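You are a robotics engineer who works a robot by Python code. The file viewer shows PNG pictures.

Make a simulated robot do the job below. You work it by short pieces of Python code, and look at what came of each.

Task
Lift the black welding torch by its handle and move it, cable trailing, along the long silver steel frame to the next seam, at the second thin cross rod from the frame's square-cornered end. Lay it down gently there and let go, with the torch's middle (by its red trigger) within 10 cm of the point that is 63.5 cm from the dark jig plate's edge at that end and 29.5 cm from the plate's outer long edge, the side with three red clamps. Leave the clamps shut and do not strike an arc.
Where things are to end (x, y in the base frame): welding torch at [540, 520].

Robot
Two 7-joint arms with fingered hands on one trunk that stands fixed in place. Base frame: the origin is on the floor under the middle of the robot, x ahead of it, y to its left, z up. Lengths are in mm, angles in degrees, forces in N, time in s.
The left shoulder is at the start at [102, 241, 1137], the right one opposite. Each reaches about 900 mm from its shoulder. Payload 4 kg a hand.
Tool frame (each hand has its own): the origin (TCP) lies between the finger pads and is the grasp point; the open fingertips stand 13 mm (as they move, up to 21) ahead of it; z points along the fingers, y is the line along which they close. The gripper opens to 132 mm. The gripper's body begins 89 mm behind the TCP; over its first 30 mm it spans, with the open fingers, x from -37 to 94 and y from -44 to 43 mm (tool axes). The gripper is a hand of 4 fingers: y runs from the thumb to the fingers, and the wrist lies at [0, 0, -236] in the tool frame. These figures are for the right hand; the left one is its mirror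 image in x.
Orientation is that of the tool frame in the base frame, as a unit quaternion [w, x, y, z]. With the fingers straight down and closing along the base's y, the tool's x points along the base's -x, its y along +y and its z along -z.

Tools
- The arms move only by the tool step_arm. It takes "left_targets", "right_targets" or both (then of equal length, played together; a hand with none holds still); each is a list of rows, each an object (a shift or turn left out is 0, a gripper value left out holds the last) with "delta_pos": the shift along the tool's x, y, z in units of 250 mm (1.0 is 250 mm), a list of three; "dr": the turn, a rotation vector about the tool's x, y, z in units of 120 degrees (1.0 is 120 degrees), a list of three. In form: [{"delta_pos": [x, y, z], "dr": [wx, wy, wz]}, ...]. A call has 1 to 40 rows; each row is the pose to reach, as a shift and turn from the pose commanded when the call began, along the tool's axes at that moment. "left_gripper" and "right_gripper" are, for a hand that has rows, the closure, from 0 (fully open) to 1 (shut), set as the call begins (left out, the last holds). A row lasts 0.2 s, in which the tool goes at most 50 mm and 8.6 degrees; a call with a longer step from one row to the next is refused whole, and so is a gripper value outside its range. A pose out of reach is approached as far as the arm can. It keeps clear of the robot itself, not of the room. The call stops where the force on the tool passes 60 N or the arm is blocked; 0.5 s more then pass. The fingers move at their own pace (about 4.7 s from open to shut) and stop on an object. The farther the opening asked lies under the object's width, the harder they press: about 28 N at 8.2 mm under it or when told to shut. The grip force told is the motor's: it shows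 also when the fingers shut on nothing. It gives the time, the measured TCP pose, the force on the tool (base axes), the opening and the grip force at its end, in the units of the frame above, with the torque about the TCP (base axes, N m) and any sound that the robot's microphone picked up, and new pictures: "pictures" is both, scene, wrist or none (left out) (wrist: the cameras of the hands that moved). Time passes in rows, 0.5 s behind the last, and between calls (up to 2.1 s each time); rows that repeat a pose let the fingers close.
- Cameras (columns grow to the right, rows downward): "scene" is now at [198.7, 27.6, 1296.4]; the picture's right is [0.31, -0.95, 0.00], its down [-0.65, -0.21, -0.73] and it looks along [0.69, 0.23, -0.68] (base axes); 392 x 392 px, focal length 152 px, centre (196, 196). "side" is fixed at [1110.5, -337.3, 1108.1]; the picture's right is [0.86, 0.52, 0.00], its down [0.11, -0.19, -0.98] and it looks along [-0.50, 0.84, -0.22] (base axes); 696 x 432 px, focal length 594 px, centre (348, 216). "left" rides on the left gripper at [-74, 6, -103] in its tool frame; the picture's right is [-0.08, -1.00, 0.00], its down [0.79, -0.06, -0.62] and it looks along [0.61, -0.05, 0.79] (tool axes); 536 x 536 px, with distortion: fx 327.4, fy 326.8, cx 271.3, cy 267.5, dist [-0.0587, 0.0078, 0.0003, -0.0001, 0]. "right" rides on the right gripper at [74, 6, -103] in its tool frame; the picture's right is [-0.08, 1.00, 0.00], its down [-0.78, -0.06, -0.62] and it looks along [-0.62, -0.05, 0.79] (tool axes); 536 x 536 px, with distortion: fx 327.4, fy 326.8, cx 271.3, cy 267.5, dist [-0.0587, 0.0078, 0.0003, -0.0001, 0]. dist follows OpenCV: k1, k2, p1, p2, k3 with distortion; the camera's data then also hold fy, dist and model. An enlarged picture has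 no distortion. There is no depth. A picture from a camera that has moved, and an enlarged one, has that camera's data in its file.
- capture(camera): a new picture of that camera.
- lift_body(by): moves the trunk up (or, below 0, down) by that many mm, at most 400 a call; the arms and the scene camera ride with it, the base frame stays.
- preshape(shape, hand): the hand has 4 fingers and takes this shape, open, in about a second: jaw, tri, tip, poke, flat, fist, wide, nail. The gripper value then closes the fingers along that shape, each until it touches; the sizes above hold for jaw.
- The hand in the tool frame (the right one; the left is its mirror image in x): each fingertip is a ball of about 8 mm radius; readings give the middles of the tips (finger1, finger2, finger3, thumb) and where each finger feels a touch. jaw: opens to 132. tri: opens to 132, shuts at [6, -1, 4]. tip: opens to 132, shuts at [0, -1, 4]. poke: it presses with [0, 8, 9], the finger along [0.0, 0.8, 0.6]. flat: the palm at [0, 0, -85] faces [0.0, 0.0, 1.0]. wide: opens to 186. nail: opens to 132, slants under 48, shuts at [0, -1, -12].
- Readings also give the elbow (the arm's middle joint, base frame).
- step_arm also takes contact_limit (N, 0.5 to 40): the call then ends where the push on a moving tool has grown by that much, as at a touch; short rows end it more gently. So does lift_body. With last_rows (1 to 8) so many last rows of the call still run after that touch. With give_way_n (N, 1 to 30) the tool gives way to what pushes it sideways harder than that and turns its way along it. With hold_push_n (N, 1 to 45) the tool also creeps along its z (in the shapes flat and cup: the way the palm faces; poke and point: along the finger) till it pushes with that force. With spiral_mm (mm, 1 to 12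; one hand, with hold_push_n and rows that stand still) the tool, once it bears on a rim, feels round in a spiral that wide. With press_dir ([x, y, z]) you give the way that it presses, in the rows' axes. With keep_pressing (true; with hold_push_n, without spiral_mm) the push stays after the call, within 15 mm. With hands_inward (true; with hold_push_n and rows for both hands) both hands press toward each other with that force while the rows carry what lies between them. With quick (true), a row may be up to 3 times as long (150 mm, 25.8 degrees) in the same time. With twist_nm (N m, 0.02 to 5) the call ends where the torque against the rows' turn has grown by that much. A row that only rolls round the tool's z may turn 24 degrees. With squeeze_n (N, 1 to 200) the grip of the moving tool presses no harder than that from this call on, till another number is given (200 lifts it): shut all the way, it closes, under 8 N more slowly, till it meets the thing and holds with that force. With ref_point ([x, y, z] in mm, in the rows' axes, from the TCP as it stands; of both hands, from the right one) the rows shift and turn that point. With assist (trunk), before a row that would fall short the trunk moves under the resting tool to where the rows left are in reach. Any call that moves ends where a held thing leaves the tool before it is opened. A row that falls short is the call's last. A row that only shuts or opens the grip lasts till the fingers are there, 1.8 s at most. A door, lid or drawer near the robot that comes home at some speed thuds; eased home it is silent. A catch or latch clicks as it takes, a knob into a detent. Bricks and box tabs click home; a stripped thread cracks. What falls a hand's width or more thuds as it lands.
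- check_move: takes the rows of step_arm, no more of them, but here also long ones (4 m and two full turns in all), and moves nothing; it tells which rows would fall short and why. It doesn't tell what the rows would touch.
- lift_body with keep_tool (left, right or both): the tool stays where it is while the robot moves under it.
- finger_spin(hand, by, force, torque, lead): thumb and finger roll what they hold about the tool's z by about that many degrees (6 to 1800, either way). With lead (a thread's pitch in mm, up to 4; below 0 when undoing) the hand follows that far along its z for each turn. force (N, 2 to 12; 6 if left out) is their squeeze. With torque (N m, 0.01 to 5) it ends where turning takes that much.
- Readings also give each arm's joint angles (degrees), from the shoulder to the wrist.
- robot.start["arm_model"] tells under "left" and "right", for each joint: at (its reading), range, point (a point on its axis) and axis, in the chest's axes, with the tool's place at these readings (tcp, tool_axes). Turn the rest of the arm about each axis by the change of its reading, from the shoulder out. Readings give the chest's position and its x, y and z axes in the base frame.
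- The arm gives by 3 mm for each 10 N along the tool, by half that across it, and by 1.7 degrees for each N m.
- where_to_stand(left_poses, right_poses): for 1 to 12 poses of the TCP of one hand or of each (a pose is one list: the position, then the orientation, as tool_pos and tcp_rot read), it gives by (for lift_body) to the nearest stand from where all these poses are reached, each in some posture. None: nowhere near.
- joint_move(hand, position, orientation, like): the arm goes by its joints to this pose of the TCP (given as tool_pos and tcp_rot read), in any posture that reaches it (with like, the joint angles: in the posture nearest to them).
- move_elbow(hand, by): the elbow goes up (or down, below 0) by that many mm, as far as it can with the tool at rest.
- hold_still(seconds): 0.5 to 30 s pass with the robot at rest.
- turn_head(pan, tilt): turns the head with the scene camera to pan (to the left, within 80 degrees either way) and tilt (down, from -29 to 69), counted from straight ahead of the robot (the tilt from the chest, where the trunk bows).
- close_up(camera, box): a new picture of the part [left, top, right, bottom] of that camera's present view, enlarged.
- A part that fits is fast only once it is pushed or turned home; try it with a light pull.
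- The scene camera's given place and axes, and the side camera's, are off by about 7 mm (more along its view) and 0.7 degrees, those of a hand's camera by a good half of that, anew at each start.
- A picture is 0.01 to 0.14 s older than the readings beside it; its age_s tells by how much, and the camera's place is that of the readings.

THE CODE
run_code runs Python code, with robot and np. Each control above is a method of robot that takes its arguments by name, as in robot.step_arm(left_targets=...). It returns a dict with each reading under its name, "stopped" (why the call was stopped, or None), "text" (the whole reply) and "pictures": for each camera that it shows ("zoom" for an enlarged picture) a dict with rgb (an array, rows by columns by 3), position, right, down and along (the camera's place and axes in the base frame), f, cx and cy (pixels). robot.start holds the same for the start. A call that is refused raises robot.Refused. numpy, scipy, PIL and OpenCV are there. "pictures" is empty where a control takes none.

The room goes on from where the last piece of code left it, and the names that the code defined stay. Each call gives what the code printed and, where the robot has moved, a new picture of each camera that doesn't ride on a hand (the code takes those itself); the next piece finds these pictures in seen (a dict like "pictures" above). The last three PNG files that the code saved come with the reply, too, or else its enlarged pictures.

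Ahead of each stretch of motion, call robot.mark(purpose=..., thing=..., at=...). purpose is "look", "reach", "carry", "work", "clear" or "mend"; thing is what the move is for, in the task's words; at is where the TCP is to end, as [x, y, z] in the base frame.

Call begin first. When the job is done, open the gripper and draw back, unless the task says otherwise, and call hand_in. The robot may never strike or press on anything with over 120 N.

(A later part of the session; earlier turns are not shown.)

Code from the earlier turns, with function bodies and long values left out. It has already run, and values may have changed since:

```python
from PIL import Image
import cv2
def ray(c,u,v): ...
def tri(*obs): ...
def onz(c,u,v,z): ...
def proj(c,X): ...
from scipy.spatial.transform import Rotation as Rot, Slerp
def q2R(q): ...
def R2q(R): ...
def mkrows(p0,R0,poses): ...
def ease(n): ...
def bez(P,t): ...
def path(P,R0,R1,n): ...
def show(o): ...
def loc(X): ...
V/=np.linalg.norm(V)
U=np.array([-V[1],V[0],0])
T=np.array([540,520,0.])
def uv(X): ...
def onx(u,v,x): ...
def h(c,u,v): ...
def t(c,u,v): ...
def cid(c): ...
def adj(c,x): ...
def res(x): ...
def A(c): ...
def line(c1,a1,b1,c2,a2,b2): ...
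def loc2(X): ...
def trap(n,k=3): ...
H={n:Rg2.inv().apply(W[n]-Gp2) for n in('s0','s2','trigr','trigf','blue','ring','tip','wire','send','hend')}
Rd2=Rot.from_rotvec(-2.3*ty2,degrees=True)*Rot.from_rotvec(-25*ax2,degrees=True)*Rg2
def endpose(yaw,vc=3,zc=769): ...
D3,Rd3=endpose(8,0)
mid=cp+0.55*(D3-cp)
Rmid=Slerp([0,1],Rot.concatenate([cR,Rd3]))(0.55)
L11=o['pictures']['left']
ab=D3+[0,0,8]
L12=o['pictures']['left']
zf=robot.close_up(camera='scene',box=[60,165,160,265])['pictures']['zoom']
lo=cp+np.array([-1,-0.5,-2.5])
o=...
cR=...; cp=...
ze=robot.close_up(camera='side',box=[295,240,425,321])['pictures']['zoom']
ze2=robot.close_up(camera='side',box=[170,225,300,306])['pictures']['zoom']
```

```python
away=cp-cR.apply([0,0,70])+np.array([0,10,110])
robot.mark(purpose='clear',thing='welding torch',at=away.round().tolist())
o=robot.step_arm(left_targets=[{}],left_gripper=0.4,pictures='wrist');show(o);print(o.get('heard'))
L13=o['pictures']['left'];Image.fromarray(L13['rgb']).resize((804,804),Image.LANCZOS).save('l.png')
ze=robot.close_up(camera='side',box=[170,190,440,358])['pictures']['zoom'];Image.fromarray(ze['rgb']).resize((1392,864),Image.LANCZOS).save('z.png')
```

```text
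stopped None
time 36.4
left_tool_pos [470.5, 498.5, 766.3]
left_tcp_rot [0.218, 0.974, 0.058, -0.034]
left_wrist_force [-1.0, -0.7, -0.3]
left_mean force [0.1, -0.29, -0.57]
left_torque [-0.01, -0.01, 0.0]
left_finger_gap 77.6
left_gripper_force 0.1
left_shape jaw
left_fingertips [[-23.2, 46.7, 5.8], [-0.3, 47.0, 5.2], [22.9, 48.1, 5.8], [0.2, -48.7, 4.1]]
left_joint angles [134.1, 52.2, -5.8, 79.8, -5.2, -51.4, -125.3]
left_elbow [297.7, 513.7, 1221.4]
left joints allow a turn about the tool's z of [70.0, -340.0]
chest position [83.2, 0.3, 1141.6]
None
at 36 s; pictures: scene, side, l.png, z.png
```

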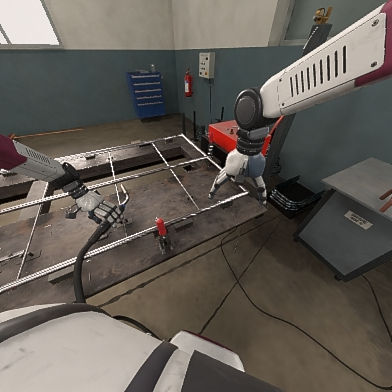

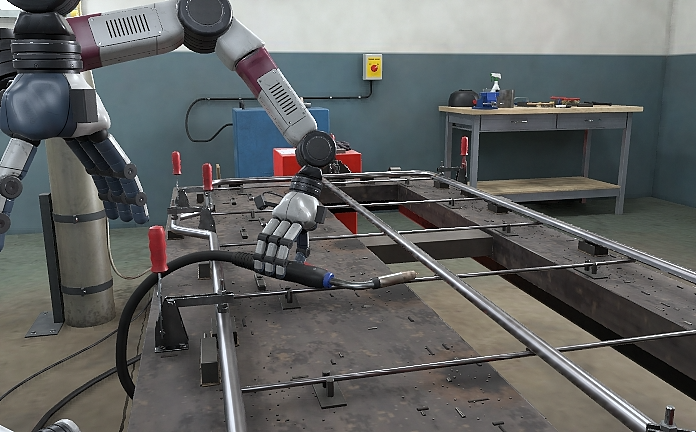

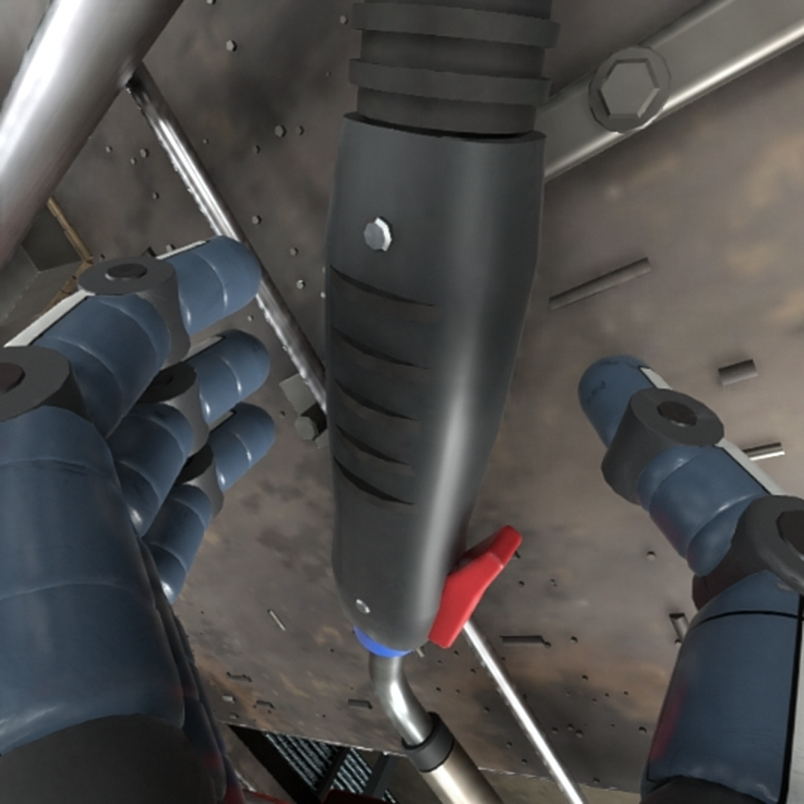

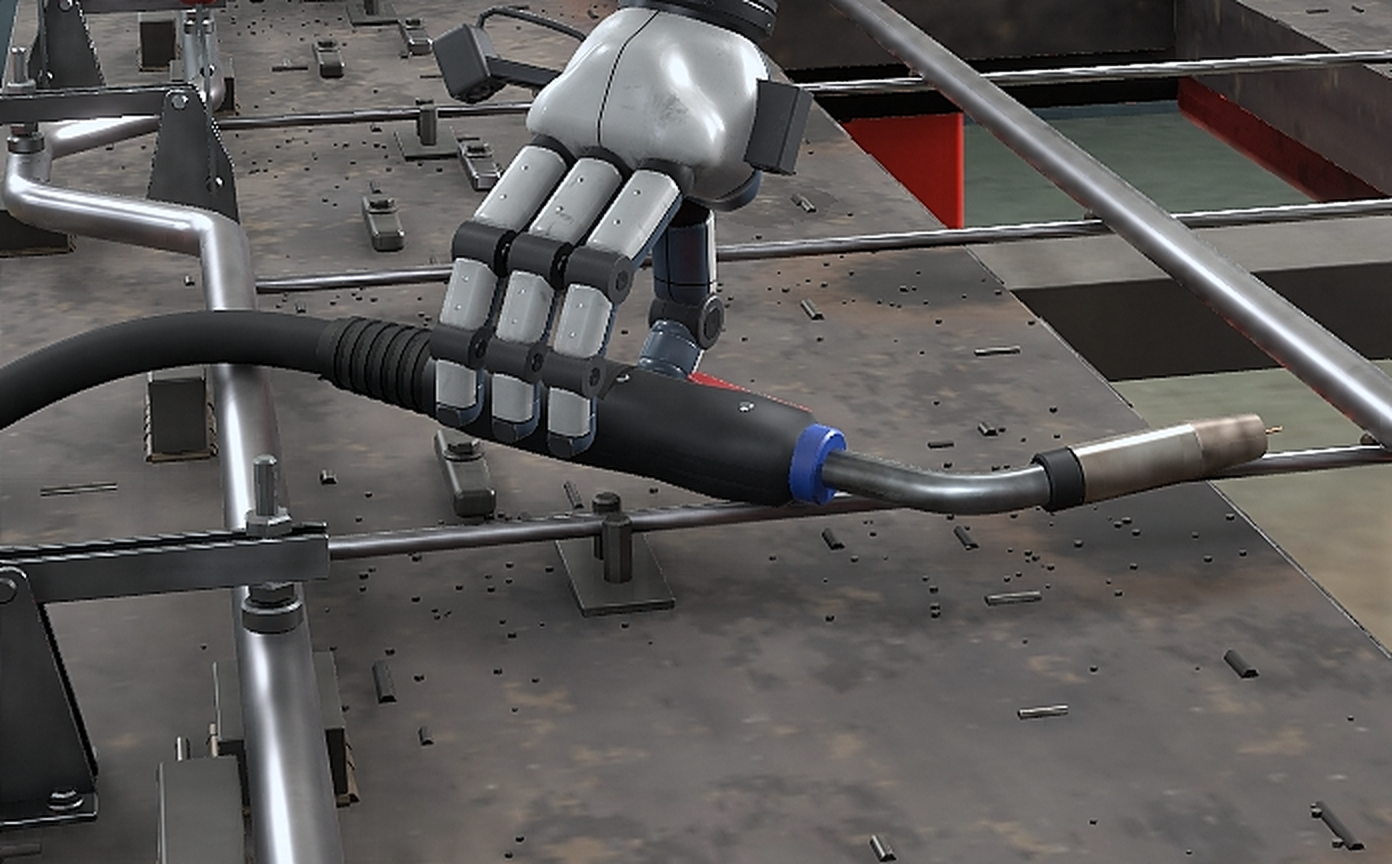

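```python
La=robot.capture(camera='left')['pictures']['left'];Image.fromarray(La['rgb']).resize((804,804),Image.LANCZOS).save('l0.png')
dif=np.abs(cv2.GaussianBlur(La['rgb'],(5,5),0).astype(float)-cv2.GaussianBlur(L13['rgb'],(5,5),0)).mean();print('diff',dif)
if dif<5:
    o=robot.step_arm(left_targets=mkrows(cp,cR,path([cp,cp-cR.apply([0,0,90]),away],cR,cR,10)),left_gripper=0.0,pictures='wrist');show(o);print(o.get('heard'))
    cp=away.copy()
    ze=robot.close_up(camera='side',box=[170,190,440,358])['pictures']['zoom'];Image.fromarray(ze['rgb']).resize((1392,864),Image.LANCZOS).save('z.png')
    zf=robot.close_up(camera='scene',box=[60,165,160,265])['pictures']['zoom'];Image.fromarray(zf['rgb']).resize((784,784),Image.LANCZOS).save('z2.png')
```

```text
diff 7.600002552535829
at 36 s; pictures: l0.png
```

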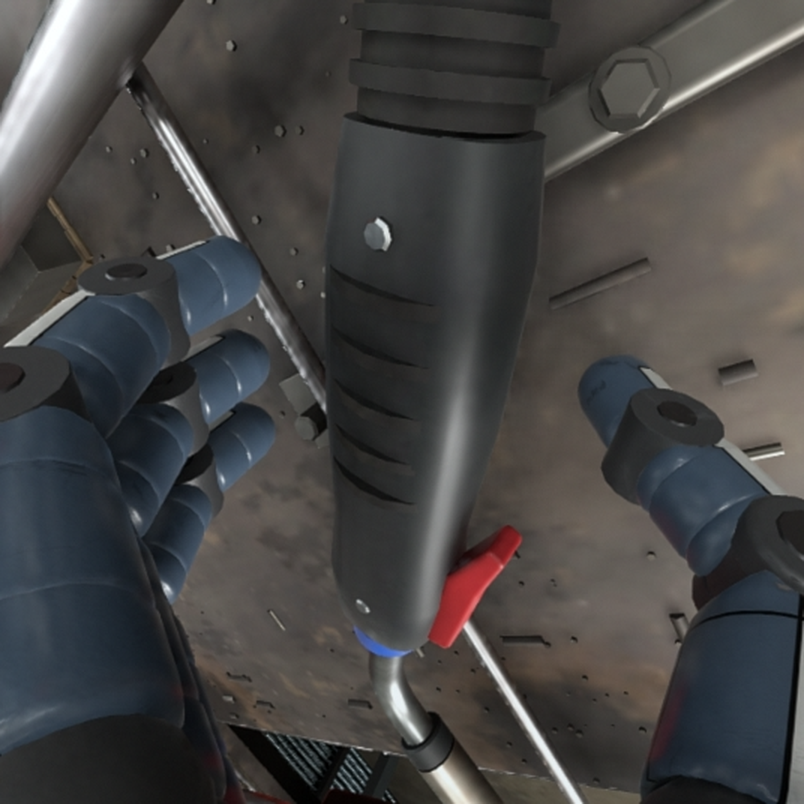

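```python
o=robot.step_arm(left_targets=mkrows(cp,cR,path([cp,cp-cR.apply([0,0,90]),away],cR,cR,10)),left_gripper=0.0,pictures='wrist');show(o);print(o.get('heard'))
cp=away.copy()
ze=robot.close_up(camera='side',box=[170,190,440,358])['pictures']['zoom'];Image.fromarray(ze['rgb']).resize((1392,864),Image.LANCZOS).save('z.png')
zf=robot.close_up(camera='scene',box=[60,165,160,265])['pictures']['zoom'];Image.fromarray(zf['rgb']).resize((784,784),Image.LANCZOS).save('z2.png')
L14=o['pictures']['left'];Image.fromarray(L14['rgb']).resize((804,804),Image.LANCZOS).save('l.png')
```

```text
stopped None
time 38.8
left_tool_pos [474.2, 541.0, 940.0]
left_tcp_rot [0.218, 0.974, 0.058, -0.034]
left_wrist_force [0.3, 0.1, 0.4]
left_torque [0.01, 0.03, 0.0]
left_finger_gap 130.9
left_gripper_force 0.0
left_shape jaw
left_fingertips [[-23.2, 74.2, 5.9], [-0.4, 75.7, 5.1], [23.2, 73.9, 4.8], [-0.6, -75.7, 3.4]]
left_joint angles [159.8, 47.7, -19.1, 77.6, -8.1, -71.3, -120.6]
left_elbow [245.1, 501.7, 1307.4]
left joints allow a turn about the tool's z of [70.0, -340.0]
chest position [83.2, 0.3, 1141.6]
None
at 39 s; pictures: scene, side, z.png, z2.png, l.png
```

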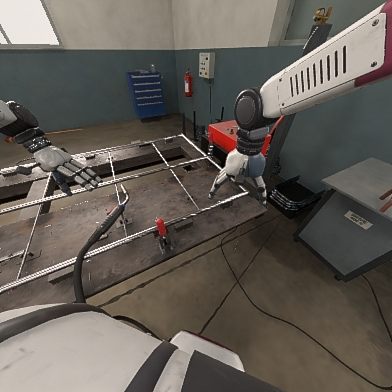

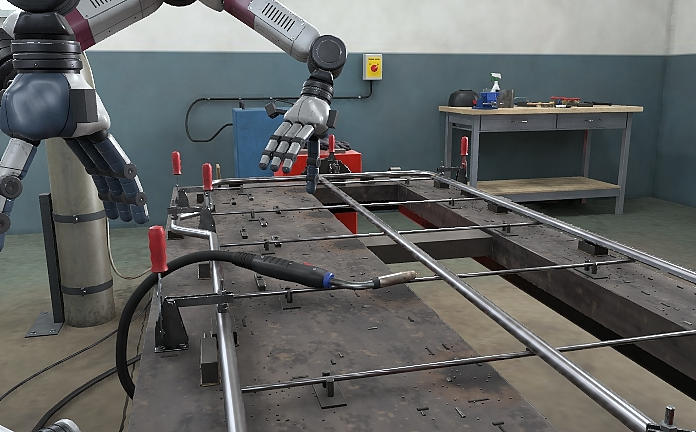

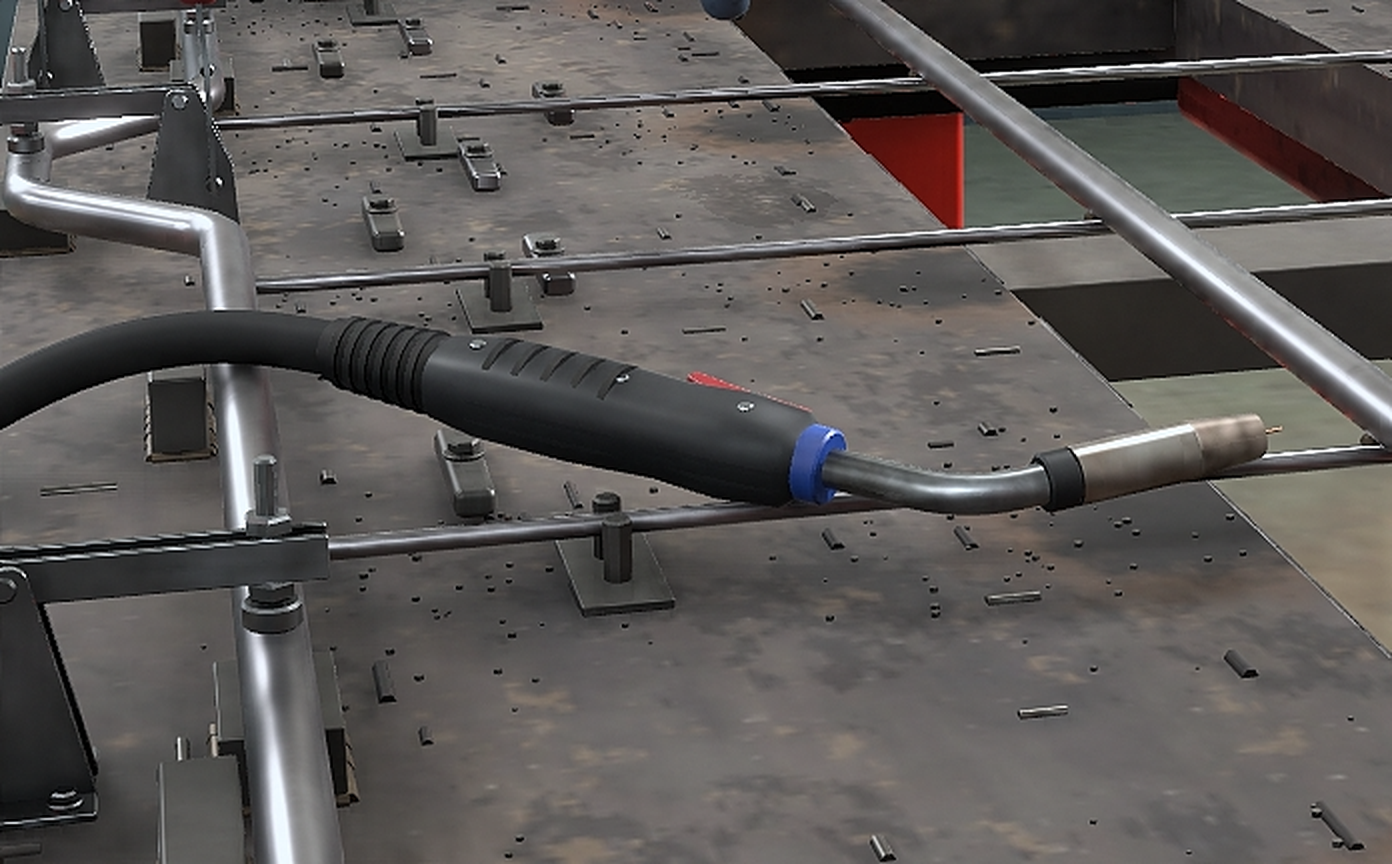

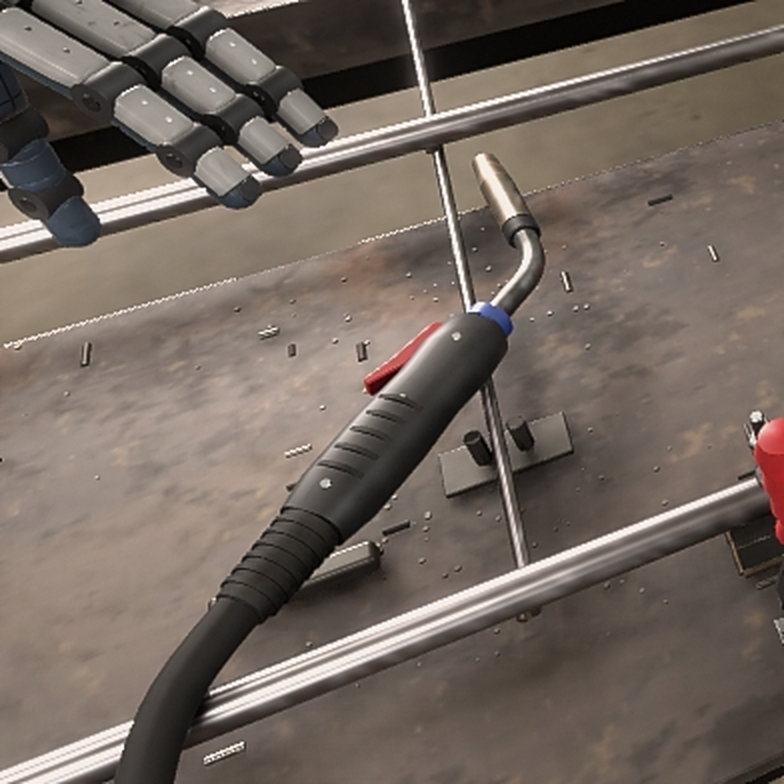

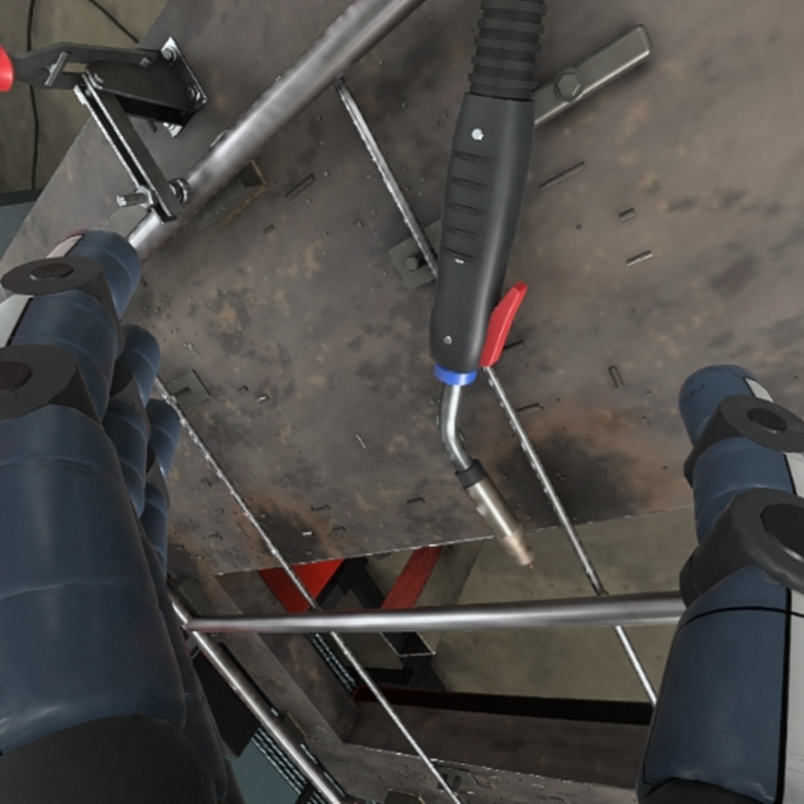

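```python
F={}
for n,obs in dict(trigr=[h(A(ze),691,376),h(A(zf),366,379),t(A(L14),520,287)],screw=[h(A(ze),745,406),h(A(zf),457,336),t(A(L14),447,340)],tip=[h(A(ze),1260,437),h(A(zf),485,160),t(A(L14),525,557)],send=[h(A(ze),335,345),h(A(zf),243,602)]).items():
    F[n],e=tri(*obs);print(n,F[n],e,np.linalg.norm((F[n]-T)[:2]).round())
m=(F['tip']+F['send'])/2;print('mid',m,np.linalg.norm((m-T)[:2]).round())
```

```text
trigr [500.1 532.9 779.1] [0.4, 1.7, 1.5] 42.0
screw [542.6 503.7 782.4] [0.4, 0.5, 0.2] 17.0
tip [693.  604.5 767.6] [0.5, 0.2, 0.5] 175.0
send [370.8 487.7 783.1] [0.3, 0.3] 172.0
mid [531.9  546.1  775.35] 27.0
at 39 s; pictures: none, as the robot has not moved
```

Request:
hand_in()

```text
Handed in.
```

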